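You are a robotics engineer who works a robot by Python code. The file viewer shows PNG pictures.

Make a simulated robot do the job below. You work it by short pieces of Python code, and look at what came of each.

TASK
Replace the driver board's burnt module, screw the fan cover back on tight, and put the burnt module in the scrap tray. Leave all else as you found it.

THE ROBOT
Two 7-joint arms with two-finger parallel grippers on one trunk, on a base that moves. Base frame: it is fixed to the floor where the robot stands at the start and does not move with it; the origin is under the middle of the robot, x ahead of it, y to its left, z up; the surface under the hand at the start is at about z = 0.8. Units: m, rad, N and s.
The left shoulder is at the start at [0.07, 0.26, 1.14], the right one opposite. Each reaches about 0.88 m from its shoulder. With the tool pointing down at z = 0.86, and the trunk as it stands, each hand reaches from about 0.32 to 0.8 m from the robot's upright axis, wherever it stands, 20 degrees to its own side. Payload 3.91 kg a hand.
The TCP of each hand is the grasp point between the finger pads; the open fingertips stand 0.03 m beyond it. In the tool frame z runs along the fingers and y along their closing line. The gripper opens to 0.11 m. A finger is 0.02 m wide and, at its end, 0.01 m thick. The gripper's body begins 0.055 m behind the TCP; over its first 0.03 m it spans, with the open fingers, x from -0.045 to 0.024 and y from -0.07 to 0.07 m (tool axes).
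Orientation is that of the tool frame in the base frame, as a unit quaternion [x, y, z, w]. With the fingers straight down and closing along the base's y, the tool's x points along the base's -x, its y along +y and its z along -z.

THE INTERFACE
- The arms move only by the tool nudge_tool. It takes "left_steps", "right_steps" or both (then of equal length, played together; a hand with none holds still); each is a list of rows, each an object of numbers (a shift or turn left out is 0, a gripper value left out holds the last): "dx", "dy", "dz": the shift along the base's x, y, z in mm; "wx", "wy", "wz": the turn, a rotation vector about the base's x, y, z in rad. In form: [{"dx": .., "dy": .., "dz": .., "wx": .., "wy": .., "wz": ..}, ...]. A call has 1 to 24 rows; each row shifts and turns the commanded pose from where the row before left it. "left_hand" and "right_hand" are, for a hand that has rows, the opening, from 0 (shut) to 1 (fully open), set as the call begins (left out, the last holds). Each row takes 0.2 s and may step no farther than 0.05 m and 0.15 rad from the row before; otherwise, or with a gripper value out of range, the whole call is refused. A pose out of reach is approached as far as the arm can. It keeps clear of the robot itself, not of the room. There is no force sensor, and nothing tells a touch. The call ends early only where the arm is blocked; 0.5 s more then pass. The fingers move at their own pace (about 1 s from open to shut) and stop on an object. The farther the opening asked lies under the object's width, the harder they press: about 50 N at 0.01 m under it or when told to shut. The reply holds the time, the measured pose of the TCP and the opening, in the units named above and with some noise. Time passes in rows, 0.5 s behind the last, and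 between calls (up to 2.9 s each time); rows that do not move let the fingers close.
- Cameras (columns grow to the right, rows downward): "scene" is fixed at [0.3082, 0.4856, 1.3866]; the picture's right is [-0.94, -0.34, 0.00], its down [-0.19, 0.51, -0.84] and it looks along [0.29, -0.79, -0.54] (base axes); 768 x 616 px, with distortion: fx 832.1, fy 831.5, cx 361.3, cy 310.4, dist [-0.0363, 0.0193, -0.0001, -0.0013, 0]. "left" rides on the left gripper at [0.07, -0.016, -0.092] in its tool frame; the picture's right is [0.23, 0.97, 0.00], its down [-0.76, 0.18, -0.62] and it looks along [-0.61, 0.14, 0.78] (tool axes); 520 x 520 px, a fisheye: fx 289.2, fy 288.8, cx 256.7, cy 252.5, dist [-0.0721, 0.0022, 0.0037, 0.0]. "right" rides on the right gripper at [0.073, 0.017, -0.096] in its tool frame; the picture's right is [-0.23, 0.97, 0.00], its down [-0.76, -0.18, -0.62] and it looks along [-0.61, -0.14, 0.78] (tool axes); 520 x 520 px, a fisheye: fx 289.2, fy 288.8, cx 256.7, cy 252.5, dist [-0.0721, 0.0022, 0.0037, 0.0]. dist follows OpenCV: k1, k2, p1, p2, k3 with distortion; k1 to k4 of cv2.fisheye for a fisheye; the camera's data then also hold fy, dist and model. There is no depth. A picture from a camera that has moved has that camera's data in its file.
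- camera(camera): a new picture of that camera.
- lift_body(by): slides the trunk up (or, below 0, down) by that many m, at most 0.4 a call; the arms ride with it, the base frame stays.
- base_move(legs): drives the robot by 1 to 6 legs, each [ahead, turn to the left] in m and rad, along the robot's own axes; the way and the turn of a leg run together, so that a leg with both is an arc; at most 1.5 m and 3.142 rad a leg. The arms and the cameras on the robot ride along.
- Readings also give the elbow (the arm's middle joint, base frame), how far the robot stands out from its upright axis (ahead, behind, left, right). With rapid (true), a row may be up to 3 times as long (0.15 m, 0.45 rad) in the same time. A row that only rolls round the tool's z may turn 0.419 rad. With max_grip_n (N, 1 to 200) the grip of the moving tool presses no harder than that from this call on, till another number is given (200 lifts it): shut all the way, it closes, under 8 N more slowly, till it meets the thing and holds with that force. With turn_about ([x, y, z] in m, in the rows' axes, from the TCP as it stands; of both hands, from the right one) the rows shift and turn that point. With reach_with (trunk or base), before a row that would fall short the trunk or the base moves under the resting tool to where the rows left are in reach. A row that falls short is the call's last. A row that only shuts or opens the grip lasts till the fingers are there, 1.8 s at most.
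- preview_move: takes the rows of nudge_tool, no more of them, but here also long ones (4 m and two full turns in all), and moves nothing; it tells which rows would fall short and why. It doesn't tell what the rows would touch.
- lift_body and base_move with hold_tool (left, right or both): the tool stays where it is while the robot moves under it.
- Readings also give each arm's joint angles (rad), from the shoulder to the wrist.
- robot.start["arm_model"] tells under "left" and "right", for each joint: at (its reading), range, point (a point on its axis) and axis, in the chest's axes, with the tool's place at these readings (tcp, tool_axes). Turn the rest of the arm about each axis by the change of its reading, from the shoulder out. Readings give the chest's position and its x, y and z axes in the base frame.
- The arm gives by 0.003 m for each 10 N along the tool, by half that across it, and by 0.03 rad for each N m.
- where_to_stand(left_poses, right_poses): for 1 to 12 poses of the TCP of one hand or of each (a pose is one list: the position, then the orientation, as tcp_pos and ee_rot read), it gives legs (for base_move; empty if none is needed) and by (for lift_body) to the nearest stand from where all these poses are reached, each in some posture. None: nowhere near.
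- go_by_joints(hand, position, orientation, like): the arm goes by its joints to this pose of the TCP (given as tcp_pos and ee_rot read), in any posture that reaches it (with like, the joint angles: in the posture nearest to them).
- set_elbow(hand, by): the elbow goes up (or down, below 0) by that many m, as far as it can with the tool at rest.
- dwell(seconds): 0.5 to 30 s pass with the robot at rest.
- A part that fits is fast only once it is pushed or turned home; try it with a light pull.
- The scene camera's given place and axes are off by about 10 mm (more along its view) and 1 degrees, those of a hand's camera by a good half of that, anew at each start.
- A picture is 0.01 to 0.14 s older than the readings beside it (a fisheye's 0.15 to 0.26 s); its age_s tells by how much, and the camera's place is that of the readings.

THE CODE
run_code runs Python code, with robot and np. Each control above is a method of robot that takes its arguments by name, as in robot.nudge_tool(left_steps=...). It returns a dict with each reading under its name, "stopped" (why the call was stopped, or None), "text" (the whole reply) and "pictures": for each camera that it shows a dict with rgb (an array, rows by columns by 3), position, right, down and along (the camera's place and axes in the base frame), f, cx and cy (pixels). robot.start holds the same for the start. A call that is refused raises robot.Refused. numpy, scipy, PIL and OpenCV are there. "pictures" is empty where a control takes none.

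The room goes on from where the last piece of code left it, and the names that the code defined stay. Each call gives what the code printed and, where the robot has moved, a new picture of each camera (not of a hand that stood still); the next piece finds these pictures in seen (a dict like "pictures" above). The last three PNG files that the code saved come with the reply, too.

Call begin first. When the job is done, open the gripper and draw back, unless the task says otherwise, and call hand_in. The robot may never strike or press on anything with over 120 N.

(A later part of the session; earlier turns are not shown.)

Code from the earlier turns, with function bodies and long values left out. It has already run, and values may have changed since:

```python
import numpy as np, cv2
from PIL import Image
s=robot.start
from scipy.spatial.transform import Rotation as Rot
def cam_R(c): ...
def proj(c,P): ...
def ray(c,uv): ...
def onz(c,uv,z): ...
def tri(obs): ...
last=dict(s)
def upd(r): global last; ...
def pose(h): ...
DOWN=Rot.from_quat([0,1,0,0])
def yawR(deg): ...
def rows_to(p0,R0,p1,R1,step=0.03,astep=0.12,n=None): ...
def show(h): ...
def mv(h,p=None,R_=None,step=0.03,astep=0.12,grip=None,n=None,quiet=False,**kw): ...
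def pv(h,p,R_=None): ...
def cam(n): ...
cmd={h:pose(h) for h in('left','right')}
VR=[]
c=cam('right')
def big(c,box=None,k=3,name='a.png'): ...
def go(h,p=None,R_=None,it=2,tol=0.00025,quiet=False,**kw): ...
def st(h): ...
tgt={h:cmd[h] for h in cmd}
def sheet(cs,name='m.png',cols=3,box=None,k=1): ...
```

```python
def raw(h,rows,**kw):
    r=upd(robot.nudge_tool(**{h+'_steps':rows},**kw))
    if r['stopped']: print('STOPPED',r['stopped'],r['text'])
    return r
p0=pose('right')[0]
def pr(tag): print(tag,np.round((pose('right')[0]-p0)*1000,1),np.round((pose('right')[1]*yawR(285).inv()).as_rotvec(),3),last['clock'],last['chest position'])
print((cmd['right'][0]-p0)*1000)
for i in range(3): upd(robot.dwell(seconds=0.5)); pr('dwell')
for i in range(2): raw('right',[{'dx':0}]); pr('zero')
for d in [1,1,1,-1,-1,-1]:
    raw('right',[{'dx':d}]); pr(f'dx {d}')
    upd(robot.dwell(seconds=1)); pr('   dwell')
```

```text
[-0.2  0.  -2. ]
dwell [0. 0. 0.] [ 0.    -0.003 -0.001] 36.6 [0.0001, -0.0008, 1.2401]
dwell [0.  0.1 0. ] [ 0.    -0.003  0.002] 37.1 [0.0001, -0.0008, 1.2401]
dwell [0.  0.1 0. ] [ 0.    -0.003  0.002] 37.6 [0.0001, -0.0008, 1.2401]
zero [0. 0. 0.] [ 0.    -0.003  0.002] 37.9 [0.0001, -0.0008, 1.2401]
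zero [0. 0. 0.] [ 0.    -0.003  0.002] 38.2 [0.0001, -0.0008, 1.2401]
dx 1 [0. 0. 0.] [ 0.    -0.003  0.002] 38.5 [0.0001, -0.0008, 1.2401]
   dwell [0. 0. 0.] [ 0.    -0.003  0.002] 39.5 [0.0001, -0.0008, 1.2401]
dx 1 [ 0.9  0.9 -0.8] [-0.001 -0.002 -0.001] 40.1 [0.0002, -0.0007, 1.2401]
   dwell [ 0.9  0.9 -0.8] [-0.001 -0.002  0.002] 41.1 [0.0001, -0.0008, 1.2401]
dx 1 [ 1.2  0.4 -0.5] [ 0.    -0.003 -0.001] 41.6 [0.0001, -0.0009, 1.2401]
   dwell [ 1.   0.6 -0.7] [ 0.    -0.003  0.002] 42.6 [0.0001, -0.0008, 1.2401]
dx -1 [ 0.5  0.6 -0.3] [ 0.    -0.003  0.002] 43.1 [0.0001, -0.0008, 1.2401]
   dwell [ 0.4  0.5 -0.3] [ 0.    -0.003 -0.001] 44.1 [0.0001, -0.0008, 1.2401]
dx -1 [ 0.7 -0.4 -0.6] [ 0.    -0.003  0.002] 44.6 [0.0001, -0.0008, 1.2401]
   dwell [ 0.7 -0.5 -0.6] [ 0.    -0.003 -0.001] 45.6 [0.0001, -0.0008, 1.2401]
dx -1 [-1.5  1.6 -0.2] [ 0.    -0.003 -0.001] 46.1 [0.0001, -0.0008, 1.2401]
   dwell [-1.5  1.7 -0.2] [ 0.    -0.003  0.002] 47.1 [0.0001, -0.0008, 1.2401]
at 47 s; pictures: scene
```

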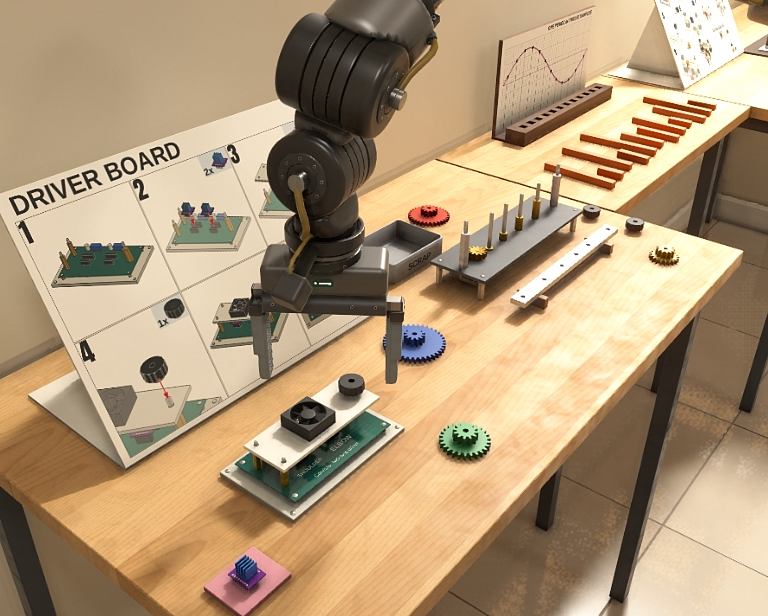

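```python
T=[]
acc=np.zeros(3)
for d in [(0,0,2)]*6+[(0,0,-2)]*6+[(0.3,0,0)]*6:
    raw('right',[dict(dx=d[0],dy=d[1],dz=d[2])]); acc+=d
    upd(robot.dwell(seconds=0.5))
    c=cam('right'); T.append(c)
    print(acc,np.round((pose('right')[0]-p0)*1000-acc,1),last['right_joint angles'],np.round(c['along'],4))
cmd['right']=(cmd['right'][0]+acc/1000,cmd['right'][1])
print(last['text'])
```

```text
[0. 0. 2.] [-0.6  0.8 -0.8] [1.868, 0.14, -2.234, 1.63, -0.935, 0.255, -1.929] [ 0.0229 -0.6235 -0.7815]
[0. 0. 4.] [-0.7  1.1 -0.9] [1.871, 0.141, -2.234, 1.632, -0.937, 0.258, -1.93] [ 0.0229 -0.6252 -0.7802]
[0. 0. 6.] [ 0.7  1.7 -0.8] [1.874, 0.14, -2.231, 1.632, -0.941, 0.262, -1.929] [ 0.0236 -0.6228 -0.782 ]
[0. 0. 8.] [-1.3 -0.5 -1.7] [1.88, 0.143, -2.229, 1.637, -0.942, 0.264, -1.929] [ 0.0237 -0.6218 -0.7829]
[ 0.  0. 10.] [-0.5  0.6  0.2] [1.883, 0.145, -2.229, 1.639, -0.944, 0.267, -1.929] [ 0.0246 -0.6241 -0.7809]
[ 0.  0. 12.] [ 0.  -0.5 -1. ] [1.887, 0.145, -2.227, 1.639, -0.946, 0.269, -1.927] [ 0.0243 -0.6228 -0.7821]
[ 0.  0. 10.] [-1.   1.6 -1.6] [1.883, 0.143, -2.227, 1.637, -0.944, 0.267, -1.927] [ 0.0226 -0.6239 -0.7812]
[0. 0. 8.] [-0.2  1.7  1. ] [1.88, 0.143, -2.227, 1.639, -0.944, 0.264, -1.927] [ 0.0222 -0.6224 -0.7823]
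[0. 0. 6.] [-0.9 -0.2 -0.7] [1.874, 0.141, -2.229, 1.635, -0.942, 0.26, -1.929] [ 0.0236 -0.6231 -0.7817]
[0. 0. 4.] [-0.5  1.3 -0.1] [1.871, 0.141, -2.231, 1.632, -0.941, 0.258, -1.929] [ 0.0231 -0.6224 -0.7824]
[0. 0. 2.] [-0.5  1.7 -1.2] [1.866, 0.14, -2.232, 1.628, -0.939, 0.255, -1.93] [ 0.0232 -0.6237 -0.7814]
[0. 0. 0.] [-1.4  0.9  0.6] [1.864, 0.141, -2.234, 1.628, -0.937, 0.253, -1.932] [ 0.024  -0.6246 -0.7806]
[0.3 0.  0. ] [-1.7  1.   0.6] [1.864, 0.141, -2.234, 1.628, -0.937, 0.253, -1.932] [ 0.024  -0.6246 -0.7805]
[0.6 0.  0. ] [-1.8  1.1  0.5] [1.862, 0.14, -2.234, 1.628, -0.937, 0.253, -1.932] [ 0.0239 -0.6246 -0.7806]
[0.9 0.  0. ] [-2.1  1.1  0.5] [1.862, 0.14, -2.234, 1.628, -0.937, 0.253, -1.932] [ 0.024  -0.6246 -0.7806]
[1.2 0.  0. ] [-0.   0.6 -1.4] [1.862, 0.138, -2.234, 1.621, -0.937, 0.255, -1.934] [ 0.0226 -0.6241 -0.781 ]
[1.5 0.  0. ] [-0.2  0.6 -1.4] [1.862, 0.138, -2.234, 1.621, -0.937, 0.255, -1.934] [ 0.0226 -0.6241 -0.781 ]
[1.8 0.  0. ] [-0.5  0.6 -1.4] [1.862, 0.138, -2.234, 1.621, -0.937, 0.255, -1.934] [ 0.0227 -0.6241 -0.781 ]
taken
at 65 s; pictures: scene
```

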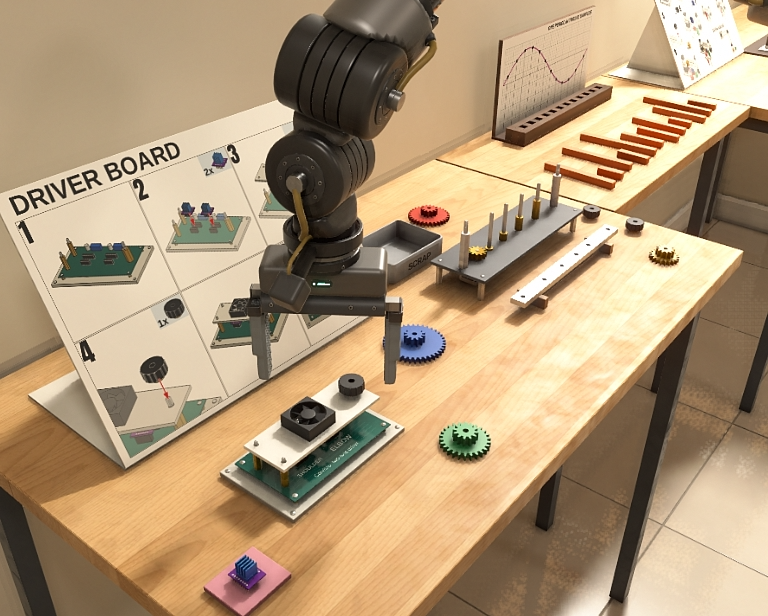

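```python
g=[cv2.cvtColor(c['rgb'],cv2.COLOR_RGB2GRAY) for c in T]
pts=np.array([[271,62],[369,110],[299,97],[346,121],[253,252],[204,219],[290,180],[275,81]],np.float32)
zs=[0.797,0.797,0.84,0.84,0.85,0.797,0.848,0.803]
P=np.array([onz(T[0],p,z) for p,z in zip(pts,zs)])
for i,c in enumerate(T):
    q,stt,e=cv2.calcOpticalFlowPyrLK(g[0],g[i],pts.reshape(-1,1,2),None,winSize=(15,15),maxLevel=2)
    q=q.reshape(-1,2)
    print(i,'flow',np.round((q-pts).mean(0),2),'resid to reading',np.round((q-proj(c,P)).mean(0),2))
```

```text
0 flow [0. 0.] resid to reading [ 0.01 -0.  ]
1 flow [-0.64 -1.58] resid to reading [0.62 2.11]
2 flow [-1.01 -1.02] resid to reading [0.42 0.74]
3 flow [-0.66 -2.93] resid to reading [1.86 0.71]
4 flow [-1.12 -3.39] resid to reading [ 2.6  -0.69]
5 flow [-1.65 -3.75] resid to reading [2.78 0.27]
6 flow [-1.21 -2.89] resid to reading [1.5  0.13]
7 flow [-1.11 -2.53] resid to reading [-0.48  0.03]
8 flow [-0.41 -1.59] resid to reading [1.76 0.51]
9 flow [-0.24 -0.87] resid to reading [-0.17 -0.7 ]
10 flow [-0.5   0.36] resid to reading [1.99 1.27]
11 flow [-0.04 -0.25] resid to reading [1.5  1.35]
12 flow [ 0.24 -0.45] resid to reading [1.79 1.06]
13 flow [-0.21 -0.  ] resid to reading [1.56 1.34]
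14 flow [-0.24  0.07] resid to reading [1.55 1.29]
15 flow [-1.5   0.53] resid to reading [1.99 1.27]
16 flow [-1.53  0.57] resid to reading [1.95 1.2 ]
17 flow [-1.33  0.37] resid to reading [2.15 1.1 ]
at 65 s; pictures: none, as the robot has not moved
```

```python
ds=np.cumsum([(0,0,2)]*6+[(0,0,-2)]*6+[(0.3,0,0)]*6,0)/1000; ds-=ds[0]
for i,c in enumerate(T):
    q,stt,e=cv2.calcOpticalFlowPyrLK(g[0],g[i],pts.reshape(-1,1,2),None,winSize=(15,15),maxLevel=2)
    q=q.reshape(-1,2)
    c2=dict(T[0]); c2['position']=T[0]['position']+ds[i]
    print(i,'resid to command',np.round((q-proj(c2,P)).mean(0),2),'resid to reading',np.round((q-proj(c,P)).mean(0),2))
```

```text
0 resid to command [ 0.01 -0.  ] resid to reading [ 0.01 -0.  ]
1 resid to command [-0.35 -0.94] resid to reading [0.62 2.11]
2 resid to command [-0.44  0.26] resid to reading [0.42 0.74]
3 resid to command [ 0.18 -1.02] resid to reading [1.86 0.71]
4 resid to command [-0.   -0.87] resid to reading [ 2.6  -0.69]
5 resid to command [-0.28 -0.63] resid to reading [2.78 0.27]
6 resid to command [-0.1  -0.37] resid to reading [1.5  0.13]
7 resid to command [-0.27 -0.62] resid to reading [-0.48  0.03]
8 resid to command [ 0.16 -0.31] resid to reading [1.76 0.51]
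9 resid to command [ 0.05 -0.23] resid to reading [-0.17 -0.7 ]
10 resid to command [-0.49  0.36] resid to reading [1.99 1.27]
11 resid to command [-0.32 -0.91] resid to reading [1.5  1.35]
12 resid to command [ 0.34 -1.07] resid to reading [1.79 1.06]
13 resid to command [ 0.26 -0.6 ] resid to reading [1.56 1.34]
14 resid to command [ 0.6 -0.5] resid to reading [1.55 1.29]
15 resid to command [-0.28 -0.01] resid to reading [1.99 1.27]
16 resid to command [0.06 0.07] resid to reading [1.95 1.2 ]
17 resid to command [ 0.64 -0.11] resid to reading [2.15 1.1 ]
at 65 s; pictures: none, as the robot has not moved
```

```python
OFF={'right':[], 'left':[]}
def mv(h,p=None,R_=None,step=0.03,astep=0.12,grip=None,n=None,quiet=False,settle=0.5,**kw):
    p0,R0=cmd[h]
    p=p0 if p is None else np.array(p,float); R_=R0 if R_ is None else R_
    rows=rows_to(p0,R0,p,R_,step,astep,n)
    for i in range(0,len(rows),24):
        a={h+'_steps':rows[i:i+24]}
        if grip is not None: a[h+'_hand']=float(grip)
        r=upd(robot.nudge_tool(**a,**kw))
        if r['stopped'] or 'out of reach' in r['text'] or 'short' in r['text']:
            print('STOPPED',r['stopped']); print(r['text']); cmd[h]=pose(h); raise RuntimeError('move fell short')
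    cmd[h]=(p,R_)
    if settle: upd(robot.dwell(seconds=settle))
    pm,Rm=pose(h); OFF[h].append(np.r_[(pm-p)*1000,(Rm*R_.inv()).as_rotvec()])
    if not quiet: show(h)
    return r
off=np.array([-0.5,0.8,1.4])/1000
cmd['right']=(cmd['right'][0]+off,cmd['right'][1])
for c in VR: c['cmd']=(c['cmd'][0]+off,c['cmd'][1])
def tilt(yaw,pitch=0,roll=0): return yawR(yaw)*Rot.from_euler('y',pitch,degrees=True)*Rot.from_euler('x',roll,degrees=True)
# pitch>0 turns the fingers toward tool +x (the camera's side): camera looks more steeply down
for p,R_ in [([0.56,-0.10,0.94],tilt(250,25)),([0.55,-0.12,0.93],tilt(180,20)),([0.55,-0.14,0.93],tilt(110,-20)),([0.55,-0.13,0.93],tilt(70,25)),([0.52,-0.12,0.92],tilt(30,-25))]:
    rows=rows_to(*cmd['right'],np.array(p),R_,n=4)
    t=robot.preview_move(right_steps=rows)['text']; print(t)
    if 'every row' not in t: continue
    mv('right',p,R_,astep=0.14); VR.append(cam('right'))
sheet(VR[7:],box=(0,0,520,340))
```

```text
every row is in reach
right p [ 0.5604 -0.1005  0.9412] err mm [ 0.4 -0.5  1.2] rot err [-0.003 -0.002  0.004] w 0.1098 q [1.71, 0.445, -2.037, 1.735, -0.717, 0.031, -1.503] t 66.9
every row is in reach
right p [ 0.5504 -0.1212  0.9308] err mm [ 0.4 -1.2  0.8] rot err [-0.    -0.001  0.002] w 0.1098 q [1.703, 0.274, -1.984, 1.826, -1.159, -0.316, -0.045] t 69.6
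every row is in reach
right p [ 0.5497 -0.14    0.9305] err mm [-0.3  0.   0.5] rot err [-0.002 -0.005  0.007] w 0.1098 q [1.524, 0.456, -1.719, 1.492, -1.175, 0.236, 0.705] t 72.5
every row is in reach
right p [ 0.5501 -0.1288  0.9295] err mm [ 0.1  1.2 -0.5] rot err [-0.002  0.001  0.005] w 0.1098 q [1.749, -0.169, -2.353, 1.182, -1.34, 0.496, 1.566] t 75.1
every row is in reach
right p [ 0.5188 -0.1192  0.9194] err mm [-1.2  0.8 -0.6] rot err [-0.     0.006  0.003] w 0.1098 q [1.649, 0.429, -2.009, 1.993, -0.915, -0.452, 2.501] t 77.7
at 78 s; pictures: scene, right, m.png
```

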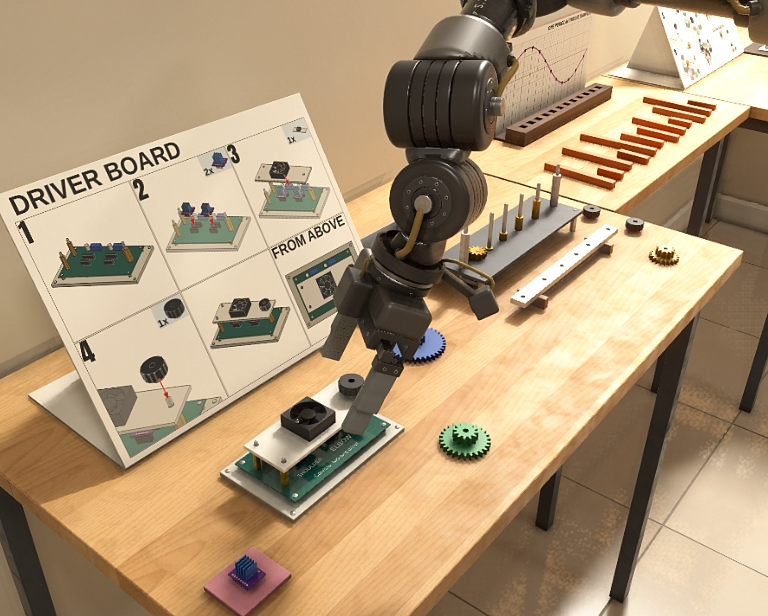

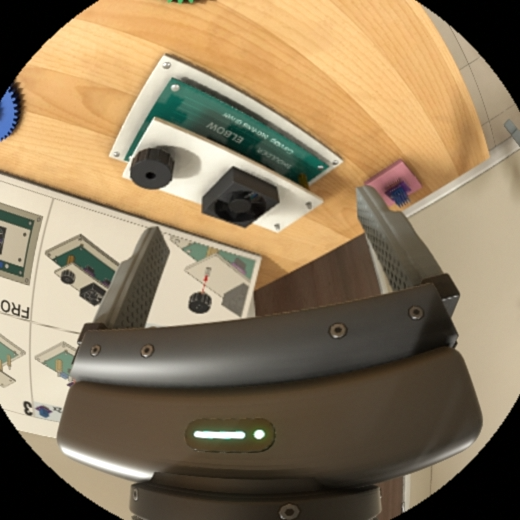

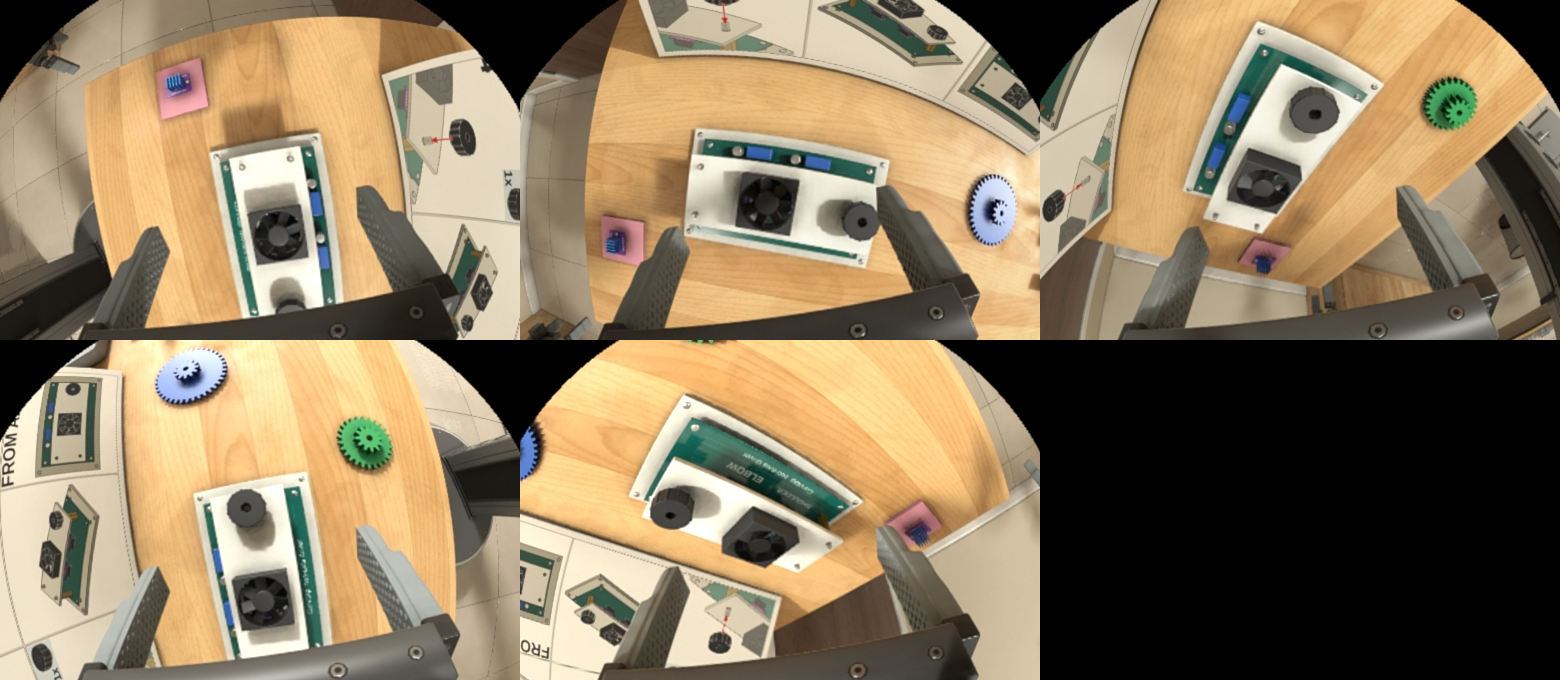

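```python
from scipy.optimize import least_squares
def nominal(c):
    p,R_=c['tcp']; return R_.inv().apply(c['position']-p), R_.inv()*Rot.from_matrix(cam_R(c))
ms=[nominal(c) for c in VR]
MOUNT={'right':(np.mean([m[0] for m in ms],0),Rot.concatenate([m[1] for m in ms]).mean())}
NOM=dict(MOUNT)
print(MOUNT['right'][0],np.std([m[0] for m in ms],0))
def withpose(c,p,Rm):
    d=dict(c); M=Rm.as_matrix(); d['position']=p; d['right'],d['down'],d['along']=M[:,0],M[:,1],M[:,2]; return d
def cal(c,mount=None,dp=None):
    if c['name']=='scene': return withpose(c,*MOUNT['scene']) if 'scene' in MOUNT else c
    t,Rm=mount or MOUNT[c['name']]; p,R_=c['cmd']
    dp=c.get('dp') if dp is None else dp
    if dp is not None: p=p+dp[:3]; R_=Rot.from_rotvec(dp[3:])*R_
    return withpose(c,p+R_.apply(t),R_*Rm)
TH=np.radians(-21.0)
def UV(): return np.array([np.cos(TH),np.sin(TH),0]),np.array([-np.sin(TH),np.cos(TH),0])
def ortho(c,ctr,hw,hh,res,ex=None,ey=None):
    U,V=UV(); ex=-V if ex is None else ex; ey=-U if ey is None else ey
    xs=np.arange(-hw,hw+1e-9,res); ys=np.arange(-hh,hh+1e-9,res)
    X,Y=np.meshgrid(xs,ys); Pw=np.array(ctr)+X[...,None]*ex+Y[...,None]*ey
    uv=proj(c,Pw).astype(np.float32)
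    return cv2.remap(c['rgb'],uv[...,0],uv[...,1],cv2.INTER_CUBIC)
def tile(ims,cols,name='m.png'):
    ims=list(ims)
    while len(ims)%cols: ims.append(ims[0]*0)
    Image.fromarray(np.vstack([np.hstack(ims[i:i+cols]) for i in range(0,len(ims),cols)])).save(name)
tile([ortho(cal(c),[0.57,-0.115,0.795],0.125,0.08,0.0005) for c in VR],3)
```

```text
[ 0.0729  0.0167 -0.0956] [0.0008 0.0006 0.0008]
at 78 s; pictures: m.png
```

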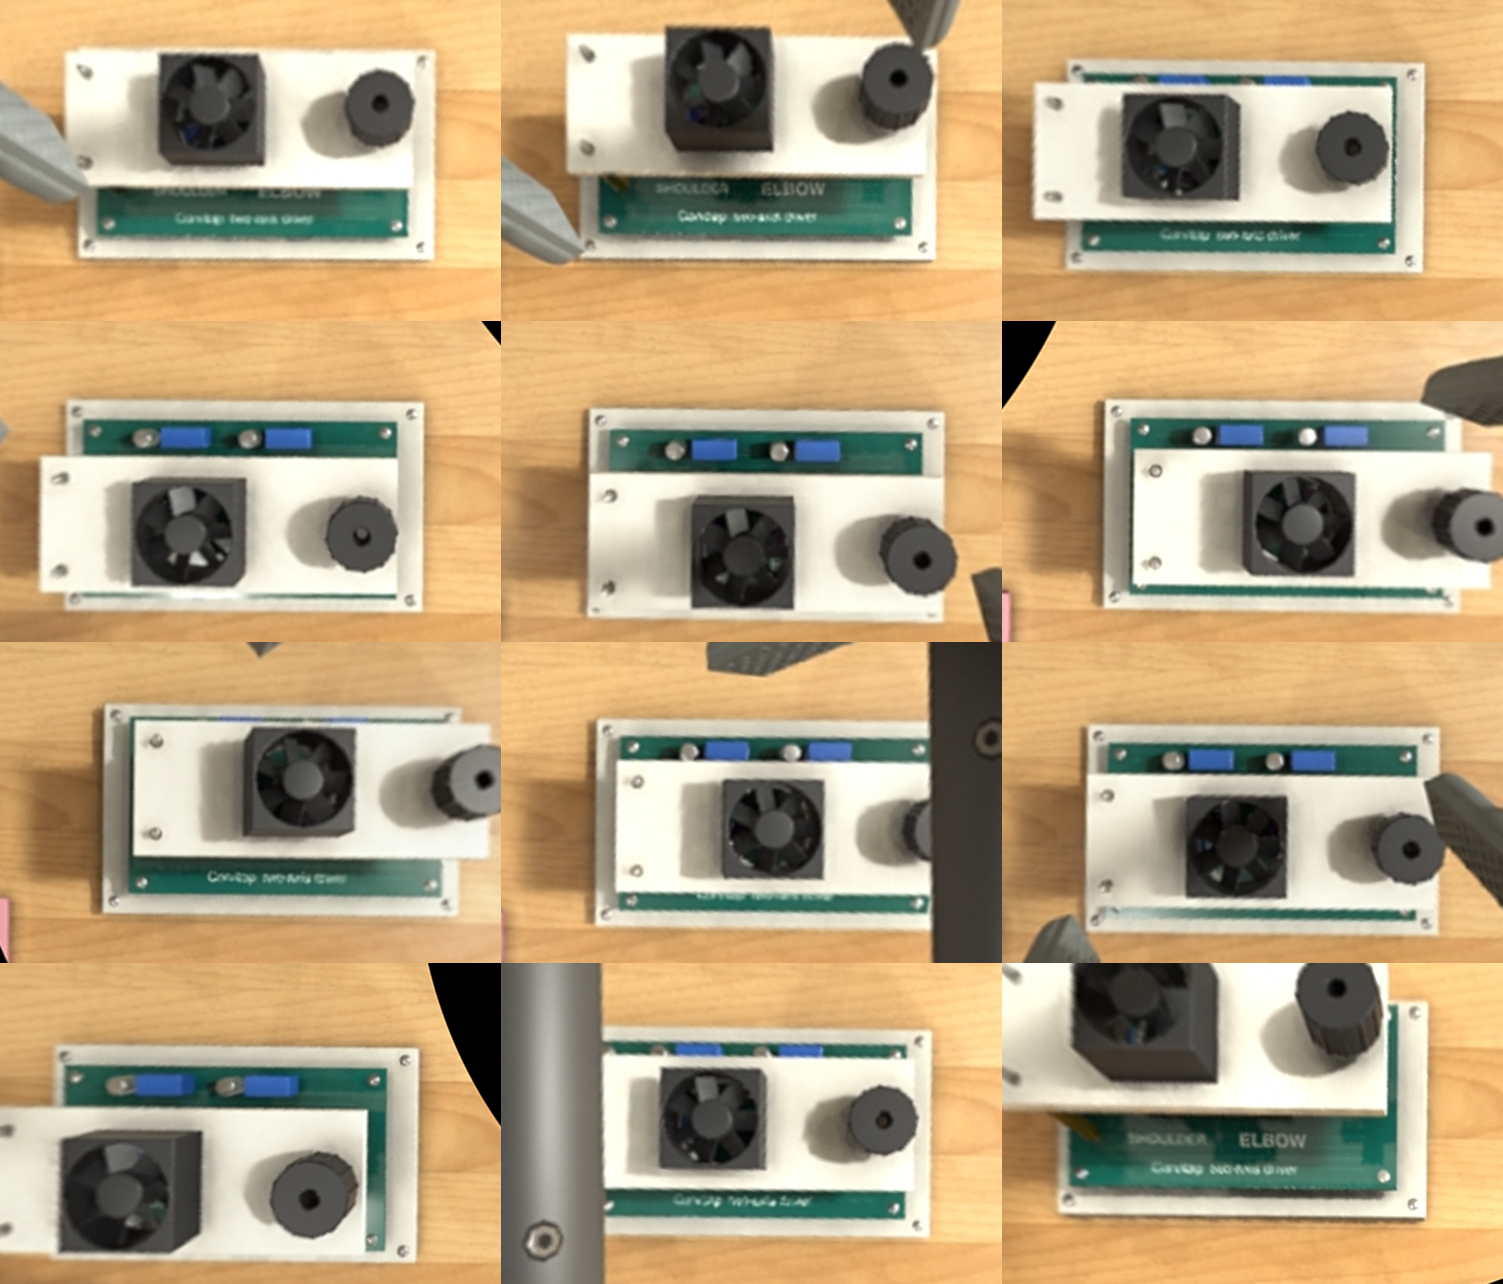

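```python
man={0:dict(TR=(422,62),BL=(89,245),BR=(421,246),N=(380,103),F=(209,104)),
1:dict(BL=(590,245),BR=(923,247),N=(898,77),F=(714,79)),
2:dict(TL=(1077,69),TR=(1412,75),BL=(1076,258),BR=(1410,260),N=(1353,147),F=(1177,147)),
3:dict(TL=(77,411),TR=(412,414),BL=(75,599),BR=(410,600),N=(362,534),F=(184,534)),
4:dict(TL=(599,420),TR=(933,423),N=(921,560),F=(742,554)),
5:dict(TL=(1116,411),BL=(1114,597),BR=(1448,601),N=(1485,526),F=(1302,524)),
6:dict(TL=(116,716),BL=(114,902),BR=(448,904),N=(484,779),F=(304,779)),
7:dict(TL=(607,730),BL=(606,916),F=(775,829)),
8:dict(TL=(1098,736),TR=(1428,738),BL=(1096,919),BR=(1426,923),N=(1411,849),F=(1238,846)),
9:dict(TL=(65,1056),TR=(405,1060),BR=(403,1250),N=(310,1198),F=(120,1197)),
10:dict(TR=(919,1041),BR=(917,1225),N=(884,1120),F=(712,1117)),
11:dict(TR=(1415,1012),BL=(1069,1200),BR=(1413,1203),N=(1337,988),F=(1133,993))}
U,V=UV(); OBS=[]
for i,d in man.items():
    for n,(x,y) in d.items():
        x-=501*(i%3); y-=321*(i//3)
        Pw=np.array([0.57,-0.115,0.795])-V*(x*0.0005-0.125)-U*(y*0.0005-0.08)
        OBS.append((i,n,proj(cal(VR[i]),Pw)))
def BA(views,obs,hand,sp=0.0004,sr=0.0015,spx=0.5,fixed={},verbose=True):
    names=sorted({o[1] for o in obs if o[1] not in fixed})
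    P0_={n:tri([(cal(views[i]),uv) for i,m,uv in obs if m==n])[0] for n in names}
    t0,R0=MOUNT[hand]; nv=len(views); idx={n:k for k,n in enumerate(names)}
    by=[[(m,uv) for i,m,uv in obs if i==j] for j in range(nv)]
    def un(x): return (t0+x[:3],Rot.from_rotvec(x[3:6])*R0), x[6:6+6*nv].reshape(nv,6), x[6+6*nv:].reshape(-1,3)
    def res(x,split=False):
        m,dp,Ps=un(x); out=[]
        for j in range(nv):
            if not by[j]: continue
            c=cal(views[j],m,dp[j]); Pw=np.array([fixed[n] if n in fixed else Ps[idx[n]] for n,uv in by[j]])
            out.append((proj(c,Pw)-np.array([uv for n,uv in by[j]])).ravel()/spx)
        o=np.concatenate(out)
        if split: return o*spx
        o=np.sign(o)*np.sqrt(2*(np.sqrt(1+o**2/2)-1)*2)
        return np.r_[o,(dp/np.array([sp]*3+[sr]*3)).ravel(),(m[0]-NOM[hand][0])/0.008]
    x0=np.r_[np.zeros(6+6*nv),np.array([P0_[n] for n in names]).ravel()]
    r=least_squares(res,x0,x_scale=0.001)
    m,dp,Ps=un(r.x); e=res(r.x,True)
    sd=np.sqrt(np.diag(np.linalg.pinv(r.jac.T@r.jac)))
    if verbose:
        print('rms px',np.sqrt((e**2).mean()),'median',np.median(abs(e)),'n',len(e)//2)
        print('mount t',m[0],'d mm',(m[0]-NOM[hand][0])*1000,'drot deg',np.degrees((m[1]*NOM[hand][1].inv()).as_rotvec()),'sd',sd[:6]*1000)
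        print('dp mm/mrad\n',np.round(dp*1000,1))
    return m,dp,{n:Ps[idx[n]] for n in names}
m,dp,PT=BA(VR,OBS,'right')
MOUNT['right']=m
for c,d in zip(VR,dp): c['dp']=d
for n in PT: print(n,PT[n])
print(np.degrees(np.arctan2(*(PT['TL']-PT['TR']+PT['BL']-PT['BR'])[[1,0]]))-90,np.linalg.norm(PT['TL']-PT['TR']),np.linalg.norm(PT['TL']-PT['BL']))
```

```text
rms px 0.3479236270251843 median 0.18007298792598192 n 58
mount t [ 0.0784  0.0182 -0.1034] d mm [ 5.5615  1.5697 -7.8366] drot deg [-0.0573  0.5129 -0.4486] sd [1.1872 0.5925 1.3181 1.7649 3.1859 4.4374]
dp mm/mrad
 [[-0.1  0.   0.1 -0.1  0.1 -0.3]
 [-0.1 -0.5 -0.1 -0.3  0.  -0.4]
 [-0.1 -0.   0.  -0.3  0.8  0.3]
 [-0.6 -0.1 -0.2 -0.5  0.7 -0.7]
 [-0.1  0.4  0.   1.1 -0.1  0.5]
 [-0.3  0.3  0.1  0.6  0.6  0.4]
 [ 0.3 -0.1  0.2 -0.4 -0.7 -0.2]
 [ 0.2 -0.3 -0.2 -0.8 -0.3 -0.4]
 [ 0.2 -0.1  0.2 -0.1 -0.2  0.4]
 [ 0.5 -0.  -0.1  0.3 -0.9 -0. ]
 [ 0.2 -0.1  0.1 -0.5 -0.2  0.6]
 [-0.1  0.6 -0.1  1.   0.3 -0. ]]
BL [ 0.5478 -0.026   0.8083]
BR [ 0.4899 -0.1773  0.8091]
F [ 0.5639 -0.1108  0.8599]
N [ 0.5399 -0.1736  0.8619]
TL [ 0.6325 -0.0587  0.8087]
TR [ 0.574  -0.21    0.8089]
-21.034709957614282 0.1622075549154897 0.09086202101198836
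at 78 s; pictures: none, as the robot has not moved
```

```python
TH=np.radians(-21.03); U,V=UV(); Z=np.array([0,0,1.])
# scene camera from the same points
S0=cam('scene')
big(dict(rgb=s['pictures']['scene']['rgb']),(200,360,420,530),6,'b.png')
tile([ortho(cal(c),[0.56,-0.12,0.803],0.26,0.2,0.001) for c in VR],3)
```

```text
at 78 s; pictures: b.png, m.png
```

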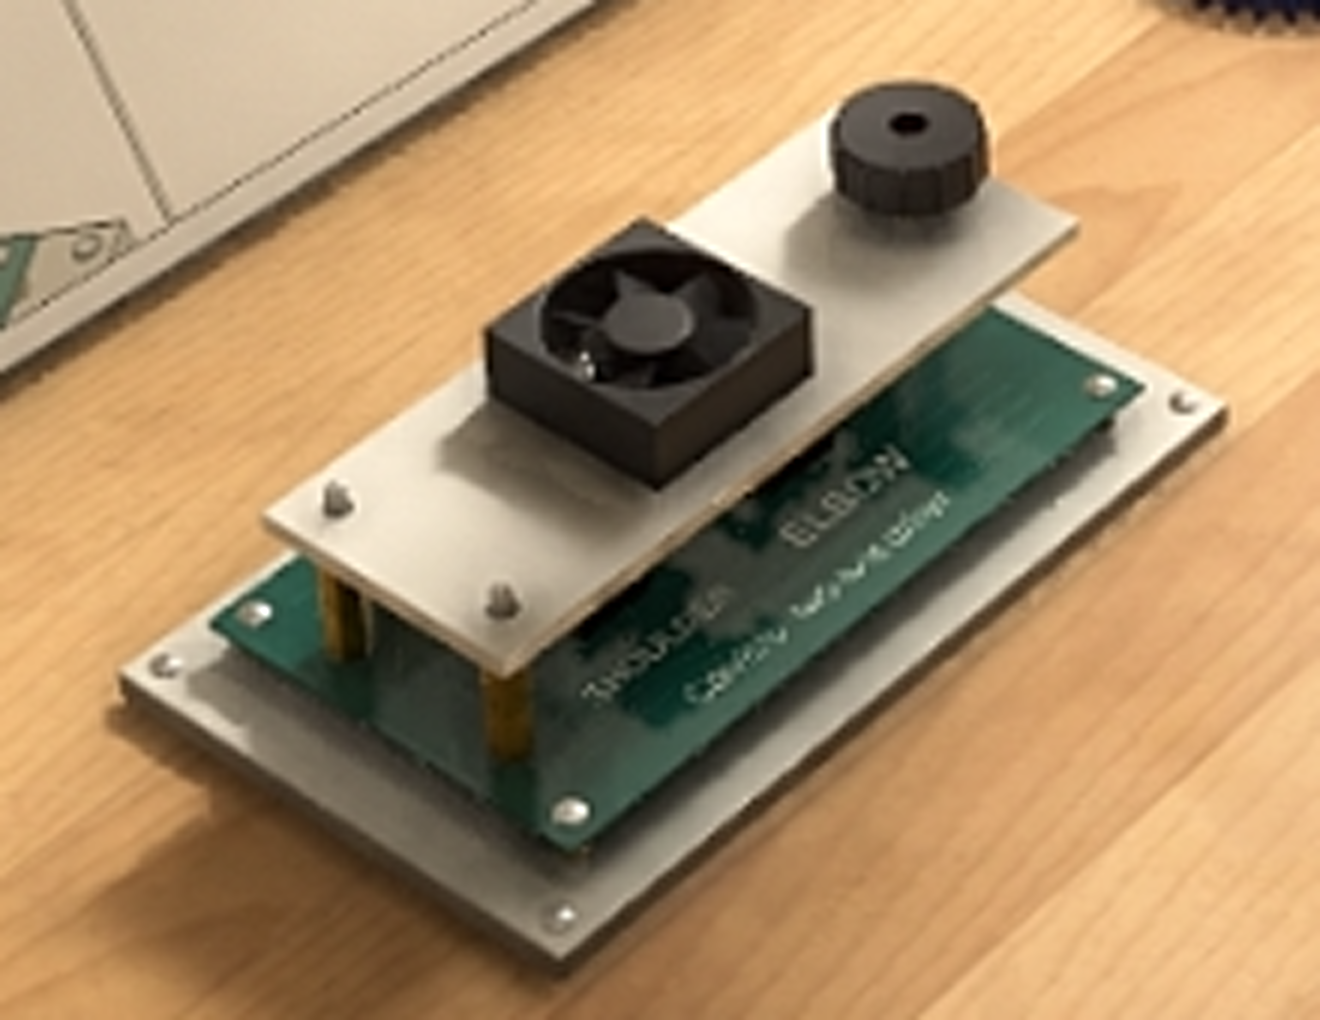

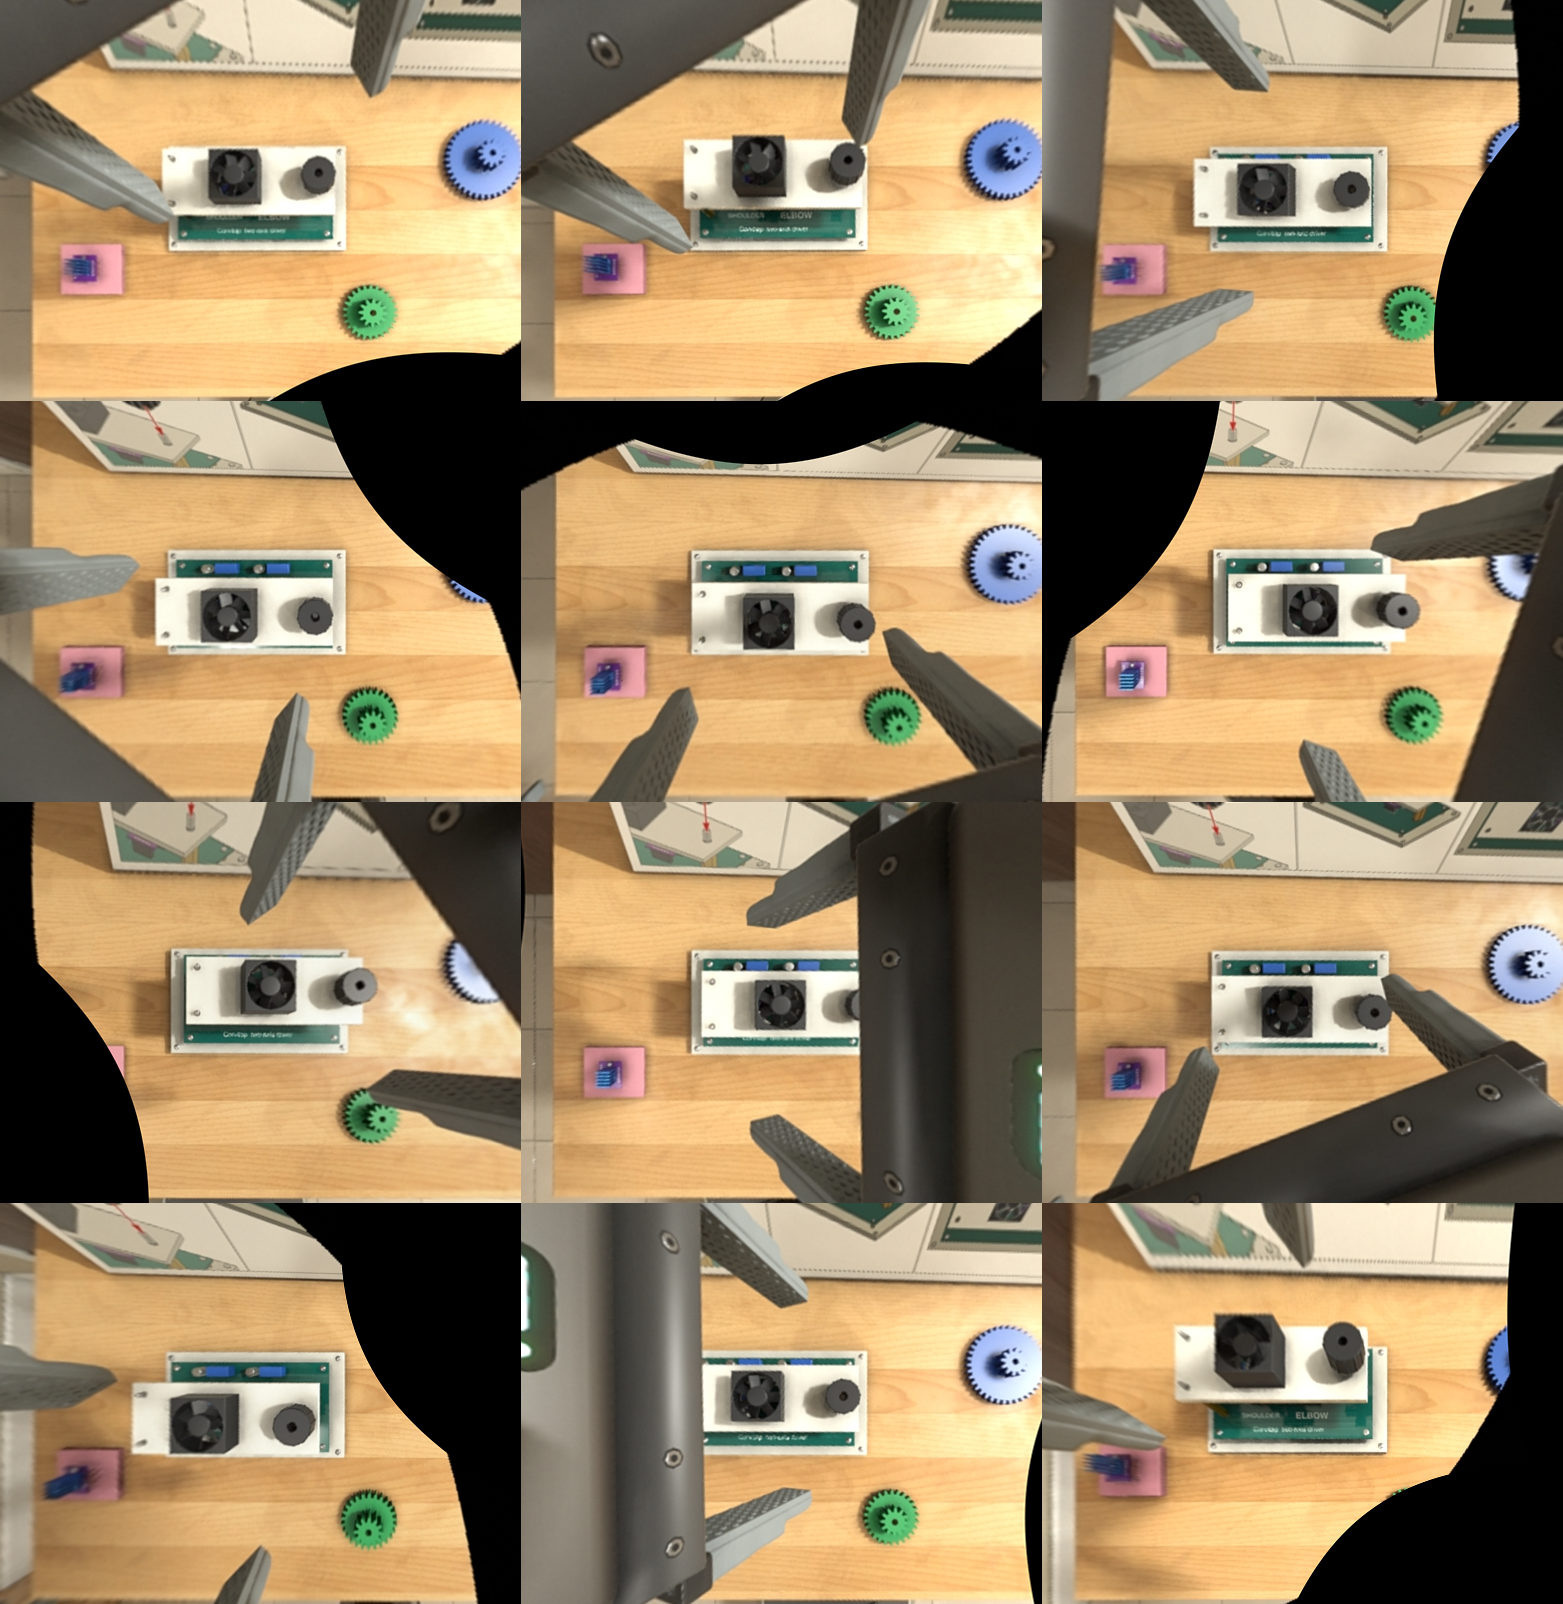

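```python
def opix(i,x,y): return proj(cal(VR[i]),np.array([0.56,-0.12,0.803])-V*((x-521*(i%3))*0.001-0.26)-U*((y-401*(i//3))*0.001-0.2))
arrow,e=tri([(cal(VR[i]),opix(i,x,y)) for i,x,y in [(3,160,432),(5,1233,428),(6,191,812),(7,706,828),(8,1217,826),(9,143,1231)]]); print(arrow,e)
A_=np.array([0.56,-0.12,0.804])+V*0.153+U*0.131; B_=np.array([0.56,-0.12,0.804])-V*0.26+U*0.120
ex=(B_-A_)/np.linalg.norm(B_-A_); ey=(A_-arrow); ey-=ex*(ey@ex); ey/=np.linalg.norm(ey); print(ex,ey)
SH=(A_,ex,ey)
def gray(im): return cv2.cvtColor(im,cv2.COLOR_RGB2GRAY).astype(np.float32)
def hp(g,s=8): return cv2.GaussianBlur(g,(0,0),1.0)-cv2.GaussianBlur(g,(0,0),s)
def handmask(c):
    m=np.zeros((520,520),np.uint8); cv2.circle(m,(257,253),270,1,-1)
    if c['name']=='right':
        cv2.fillPoly(m,[np.array([(60,330),(115,255),(155,218),(175,245),(160,305),(385,282),(348,185),(375,178),(415,212),(465,280),(520,400),(520,520),(0,520)])],0)
    else:
        cv2.fillPoly(m,[np.array([(40,290),(105,198),(155,170),(168,190),(140,272),(355,300),(333,240),(358,212),(395,250),(445,320),(480,420),(520,520),(0,520)])],0)
    return m
def visible(c,P,hw,ex,ey):
    uv=proj(c,np.array([P+a*hw*ex+b*hw*ey for a in(-1,0,1) for b in(-1,0,1)]))
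    H,W=c['rgb'].shape[:2]
    if (uv<2).any() or (uv[:,0]>W-3).any() or (uv[:,1]>H-3).any(): return 0
    if c['name']!='scene' and not handmask(c)[uv[:,1].astype(int),uv[:,0].astype(int)].all(): return 0
    a=uv[7]-uv[1]; b=uv[5]-uv[3]
    return np.linalg.svd(np.array([a,b]))[1][1]/(2*hw*1000)  # px per mm
def subpk(m):
    y,x=np.unravel_index(m.argmax(),m.shape)
    if not(0<x<m.shape[1]-1 and 0<y<m.shape[0]-1): return None
    fx=(m[y,x-1]-m[y,x+1])/(2*(m[y,x-1]-2*m[y,x]+m[y,x+1])); fy=(m[y-1,x]-m[y+1,x])/(2*(m[y-1,x]-2*m[y,x]+m[y+1,x]))
    return x+fx,y+fy,m[y,x]
def track(cs,P,ex,ey,hw=0.01,sr=0.004,res=0.0004,thr=0.85,ref=None):
    vis=[visible(c,P,hw,ex,ey) for c in cs]
    if ref is None: ref=int(np.argmax(vis))
    if vis[ref]<0.6: return {}
    k=int(round(sr/res)); hw=round(hw/res)*res
    gs={i:hp(gray(ortho(c,P,hw+k*res,hw+k*res,res,ex,ey))) for i,c in enumerate(cs) if vis[i]>0.6}
    t=gs[ref][k:-k,k:-k]; out={}
    for i,g_ in gs.items():
        pk=subpk(cv2.matchTemplate(g_,t,cv2.TM_CCOEFF_NORMED))
        if pk and pk[2]>thr: out[i]=proj(cs[i],P+(pk[0]-k)*res*ex+(pk[1]-k)*res*ey)
    return out
im=ortho(cal(VR[8]),A_+ex*0.2-ey*0.06,0.2,0.06,0.0005,ex,ey); im2=ortho(cal(VR[5]),A_+ex*0.2-ey*0.06,0.2,0.06,0.0005,ex,ey);im3=ortho(cal(VR[2]),A_+ex*0.2-ey*0.06,0.2,0.06,0.0005,ex,ey)
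tile([im,im2,im3,ortho(cal(VR[11]),A_+ex*0.2-ey*0.06,0.2,0.06,0.0005,ex,ey)],2)
```

```text
[ 0.7244 -0.108   0.8441] [array([ 0.1, -2. ]), array([ 0.3, -0.6]), array([0.3, 0.2]), array([0.6, 0.3]), array([-1.2,  3. ]), array([-1. ,  1.2])]
[-0.3836 -0.9235  0.    ] [-0.4186  0.1739 -0.8914]
at 78 s; pictures: m.png
```

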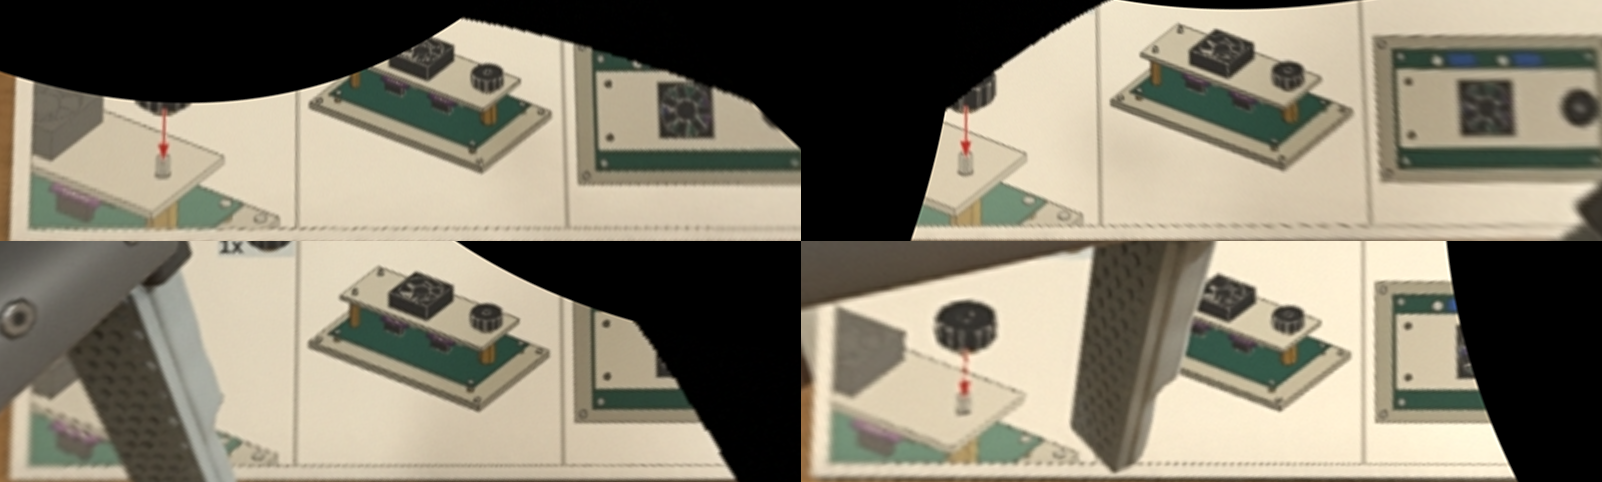

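```python
FE={}
for k,(x,y) in enumerate([(163,165),(75,200),(215,160),(250,212),(150,210),(165,85),(320,105),(480,160),(540,115),(487,78),(420,55),(385,32),(435,100),(360,70),(590,175),(605,135),(685,108),(592,48),(650,60),(715,60),(780,108),(100,110),(45,215)]):
    FE[f's{k}']=(A_+ex*x*0.0005+ey*(y*0.0005-0.12),ex,ey,0.012)
c0=np.array([0.56,-0.12,0.803])
def tp(x,y,z=0.803): return np.r_[(c0-V*(x*0.001-0.26)-U*(y*0.001-0.2))[:2],z]
k=0
for x in range(50,520,35):
    for y in list(range(100,135,30))+list(range(175,240,30))+list(range(275,390,30)):
        if 130<y<270 and 130<x<380: continue
        if np.hypot(x-369,y-313)<50 or np.hypot(x-483,y-162)<62 or (x<145 and 222<y<315): continue
        FE[f'w{k}']=(tp(x,y),-V,-U,0.018); k+=1
for n,(x,y,z) in dict(fo1=(66,246,.809),fo2=(120,246,.809),fo3=(120,291,.809),fo4=(66,291,.809)).items(): FE[n]=(tp(x,y,z),-V,-U,0.006)
cs=[cal(c) for c in VR]
OB2=list(OBS); cnt={}
for n,(P,e1,e2,hw) in FE.items():
    o=track(cs,P,e1,e2,hw=hw,res=0.0005,thr=0.8)
    if len(o)>=4:
        Pn,e=tri([(cs[i],uv) for i,uv in o.items()])
        if np.abs(e).max()<2.0 and np.linalg.norm(Pn-P)<0.006:
            OB2+= [(i,n,uv) for i,uv in o.items()]; cnt[n]=len(o)
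print(cnt)
m,dp,PT=BA(VR,OB2,'right',spx=0.3)
MOUNT['right']=m
for c,d in zip(VR,dp): c['dp']=d
for n in PT:
    if n[0]!='s': print(n,PT[n])
```

```text
{'s0': 5, 's1': 4, 's2': 6, 's3': 6, 's4': 4, 's6': 4, 's7': 5, 's9': 4, 's12': 4, 's22': 4, 'w12': 4, 'w13': 4, 'w14': 4, 'w15': 5, 'w16': 5, 'w17': 5, 'w18': 6, 'w19': 6, 'w20': 6, 'w21': 5, 'w22': 5, 'w23': 5, 'w24': 7, 'w25': 6, 'w26': 7, 'w27': 7, 'w28': 7, 'w29': 6, 'w30': 5, 'w31': 5, 'w32': 9, 'w33': 8, 'w34': 7, 'w35': 6, 'w36': 6, 'w37': 5, 'w38': 10, 'w39': 8, 'w40': 5, 'w41': 4, 'w42': 6, 'w43': 5, 'w44': 9, 'w45': 7, 'w46': 5, 'w48': 5, 'w50': 8, 'w51': 4, 'w52': 4, 'w53': 6, 'w54': 4, 'w55': 5, 'w56': 7, 'w57': 7, 'w58': 5, 'w59': 5, 'w62': 4, 'fo2': 6, 'fo3': 7}
rms px 0.1803342000795968 median 0.06959352292466292 n 391
mount t [ 0.0788  0.0187 -0.1039] d mm [ 5.9091  2.06   -8.3222] drot deg [ 0.0908  0.5339 -0.5262] sd [0.7178 0.297  1.0142 0.5788 0.7774 2.2646]
dp mm/mrad
 [[-0.1  0.1  0.1 -0.1 -0.4 -2.5]
 [-0.1 -0.3  0.2  0.1 -0.1 -3.2]
 [-0.1 -0.1 -0.2  1.1  2.2 -0.1]
 [-0.4 -0.1 -0.4 -1.   2.6 -1.3]
 [-0.   0.4  0.   3.2 -1.5  1.2]
 [-0.3  0.3 -0.1  1.1  1.9  0.3]
 [ 0.1 -0.4  0.2 -0.9 -1.5  1. ]
 [ 0.2 -0.4 -0.1 -2.1 -0.4  0.3]
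 [ 0.3 -0.1  0.4 -0.2 -0.5  0.3]
 [ 0.4  0.1 -0.4 -0.4 -2.3  2.3]
 [ 0.3 -0.1  0.4 -1.5 -0.9  1.3]
 [-0.3  0.8 -0.1  0.6  0.8  0.6]]
BL [ 0.5476 -0.0258  0.8081]
BR [ 0.4898 -0.1777  0.8084]
F [ 0.5639 -0.1108  0.8596]
N [ 0.54   -0.1738  0.8615]
TL [ 0.6328 -0.0583  0.8083]
TR [ 0.5745 -0.2104  0.8083]
fo2 [0.5668 0.0286 0.8076]
fo3 [0.5239 0.0453 0.8064]
w12 [ 0.7038 -0.0248  0.8025]
w13 [ 0.6758 -0.014   0.8023]
w14 [0.6334 0.002  0.8023]
w15 [0.6054 0.0134 0.8021]
w16 [0.4845 0.0607 0.8015]
w17 [0.4563 0.0715 0.8015]
w18 [ 0.6922 -0.0565  0.802 ]
w19 [ 0.6641 -0.0453  0.802 ]
w20 [0.527  0.0051 0.8018]
w21 [0.5    0.0169 0.8017]
w22 [0.4718 0.0279 0.8015]
w23 [0.4436 0.0386 0.8017]
w24 [ 0.6786 -0.0901  0.8022]
w25 [ 0.6504 -0.0793  0.8028]
w26 [ 0.5144 -0.0277  0.8018]
w27 [ 0.4873 -0.0159  0.8015]
w28 [ 0.4591 -0.0051  0.8015]
w29 [0.4304 0.0055 0.8015]
w30 [ 0.6668 -0.1225  0.8022]
w31 [ 0.6388 -0.1119  0.8024]
w32 [ 0.5029 -0.0597  0.8017]
w33 [ 0.4746 -0.0489  0.8017]
w34 [ 0.446  -0.0381  0.8015]
w35 [ 0.4181 -0.027   0.8014]
w36 [ 0.6542 -0.1556  0.8023]
w37 [ 0.6262 -0.1448  0.8023]
w38 [ 0.4901 -0.0927  0.8019]
w39 [ 0.4616 -0.0819  0.8018]
w40 [ 0.4334 -0.071   0.8016]
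w41 [ 0.4054 -0.0601  0.8019]
w42 [ 0.6417 -0.1885  0.8022]
w43 [ 0.6136 -0.1779  0.8024]
w44 [ 0.4772 -0.1256  0.8019]
w45 [ 0.4491 -0.1147  0.8019]
w46 [ 0.4209 -0.1039  0.8019]
w48 [ 0.6286 -0.2217  0.8025]
w50 [ 0.4643 -0.1589  0.8019]
w51 [ 0.3799 -0.1263  0.802 ]
w52 [ 0.6166 -0.2536  0.8025]
w53 [ 0.5879 -0.2438  0.802 ]
w54 [ 0.3673 -0.1596  0.8016]
w55 [ 0.604  -0.2863  0.8023]
w56 [ 0.5752 -0.2764  0.8022]
w57 [ 0.5336 -0.2608  0.8019]
w58 [ 0.505  -0.2495  0.8021]
w59 [ 0.4768 -0.2392  0.8019]
w62 [ 0.4922 -0.2826  0.8021]
at 78 s; pictures: none, as the robot has not moved
```

```python
Sc=dict(s['pictures']['scene']); Sc['name']='scene'
def resect(c,pairs,verbose=True):
    p0=np.array(c['position']); R0=Rot.from_matrix(cam_R(c))
    Pw=np.array([a for a,b in pairs]); uv=np.array([b for a,b in pairs])
    f=lambda x:(proj(withpose(c,p0+x[:3],Rot.from_rotvec(x[3:])*R0),Pw)-uv).ravel()
    r=least_squares(lambda x:np.r_[f(x),x[:3]/0.05,x[3:]/0.1],np.zeros(6),loss='soft_l1',f_scale=0.3,x_scale=0.001)
    if verbose: print('resect n',len(Pw),'rms',np.sqrt((f(r.x)**2).mean()),'med',np.median(abs(f(r.x))),'dx',r.x*1000)
    return p0+r.x[:3],Rot.from_rotvec(r.x[3:])*R0
sp=lambda x,y:np.array([200+(x+.5)/6-.5,360+(y+.5)/6-.5])
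pairs=[(PT['TL'],sp(166,663)),(PT['BL'],sp(562,915)),(PT['BR'],sp(1183,402)),(PT['N'],sp(908,122)),(PT['F'],sp(648,322))]
MOUNT['scene']=resect(Sc,pairs)
def findpairs(c,sr=0.004,thr=0.75):
    out=[]
    for n,(P,e1,e2,hw) in FE.items():
        if n not in PT: continue
        ob=[(i,uv) for i,m_,uv in OB2 if m_==n]
        i=max(ob,key=lambda o:visible(cal(VR[o[0]]),PT[n],hw,e1,e2))[0]
        o=track([cal(VR[i]),c],PT[n],e1,e2,hw=hw,sr=sr,res=0.0005,thr=thr,ref=0)
        if 1 in o: out.append((PT[n],o[1]))
    return out
for it in range(2):
    pr2=findpairs(cal(Sc),thr=0.7)
    MOUNT['scene']=resect(Sc,pairs+pr2)
FG=[]
mv('right',[0.48,-0.10,0.92],yawR(68.97))
for gq in [1,0.6,0.3,0.0]:
    mv('right',grip=gq,n=1,quiet=True); FG.append(cam('right')); print(last['right_width'])
ims=[]
for c in FG:
    cc=cal(c); p,R_=c['cmd']; w=c['w']; im=cv2.resize(c['rgb'][150:330,120:420],None,fx=3,fy=3,interpolation=cv2.INTER_CUBIC).copy()
    for sy in(-1,1):
        for x in(-.01,0,.01):
            for z in (0.03,0.0):
                uv=(proj(cc,p+R_.apply([x,sy*w/2,z]))-[120,150]+.5)*3-.5
                cv2.circle(im,tuple(int(round(a)) for a in uv),2,(255,0,0),-1)
    ims.append(im)
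tile(ims,2)
```

```text
resect n 5 rms 0.20301369346215545 med 0.1698184849877009 dx [ -5.1237   7.3059   1.9608 -16.5255  -9.8004 -24.6769]
resect n 44 rms 0.2324778439882112 med 0.12003788451809783 dx [ -6.8632   4.0701   2.4654 -13.9242 -11.0659 -22.6491]
resect n 44 rms 0.233032615216069 med 0.1043695102992217 dx [ -7.1047   3.8078   2.5521 -13.613  -11.3016 -22.4563]
right p [ 0.48   -0.0987  0.9202] err mm [0.  1.3 0.2] rot err [-0.001 -0.006  0.002] w 0.1098 q [1.735, 0.187, -2.079, 1.812, -1.072, 0.042, 1.962] t 80.0
0.1098
0.0657
0.0325
0.0
at 85 s; pictures: scene, right, m.png
```

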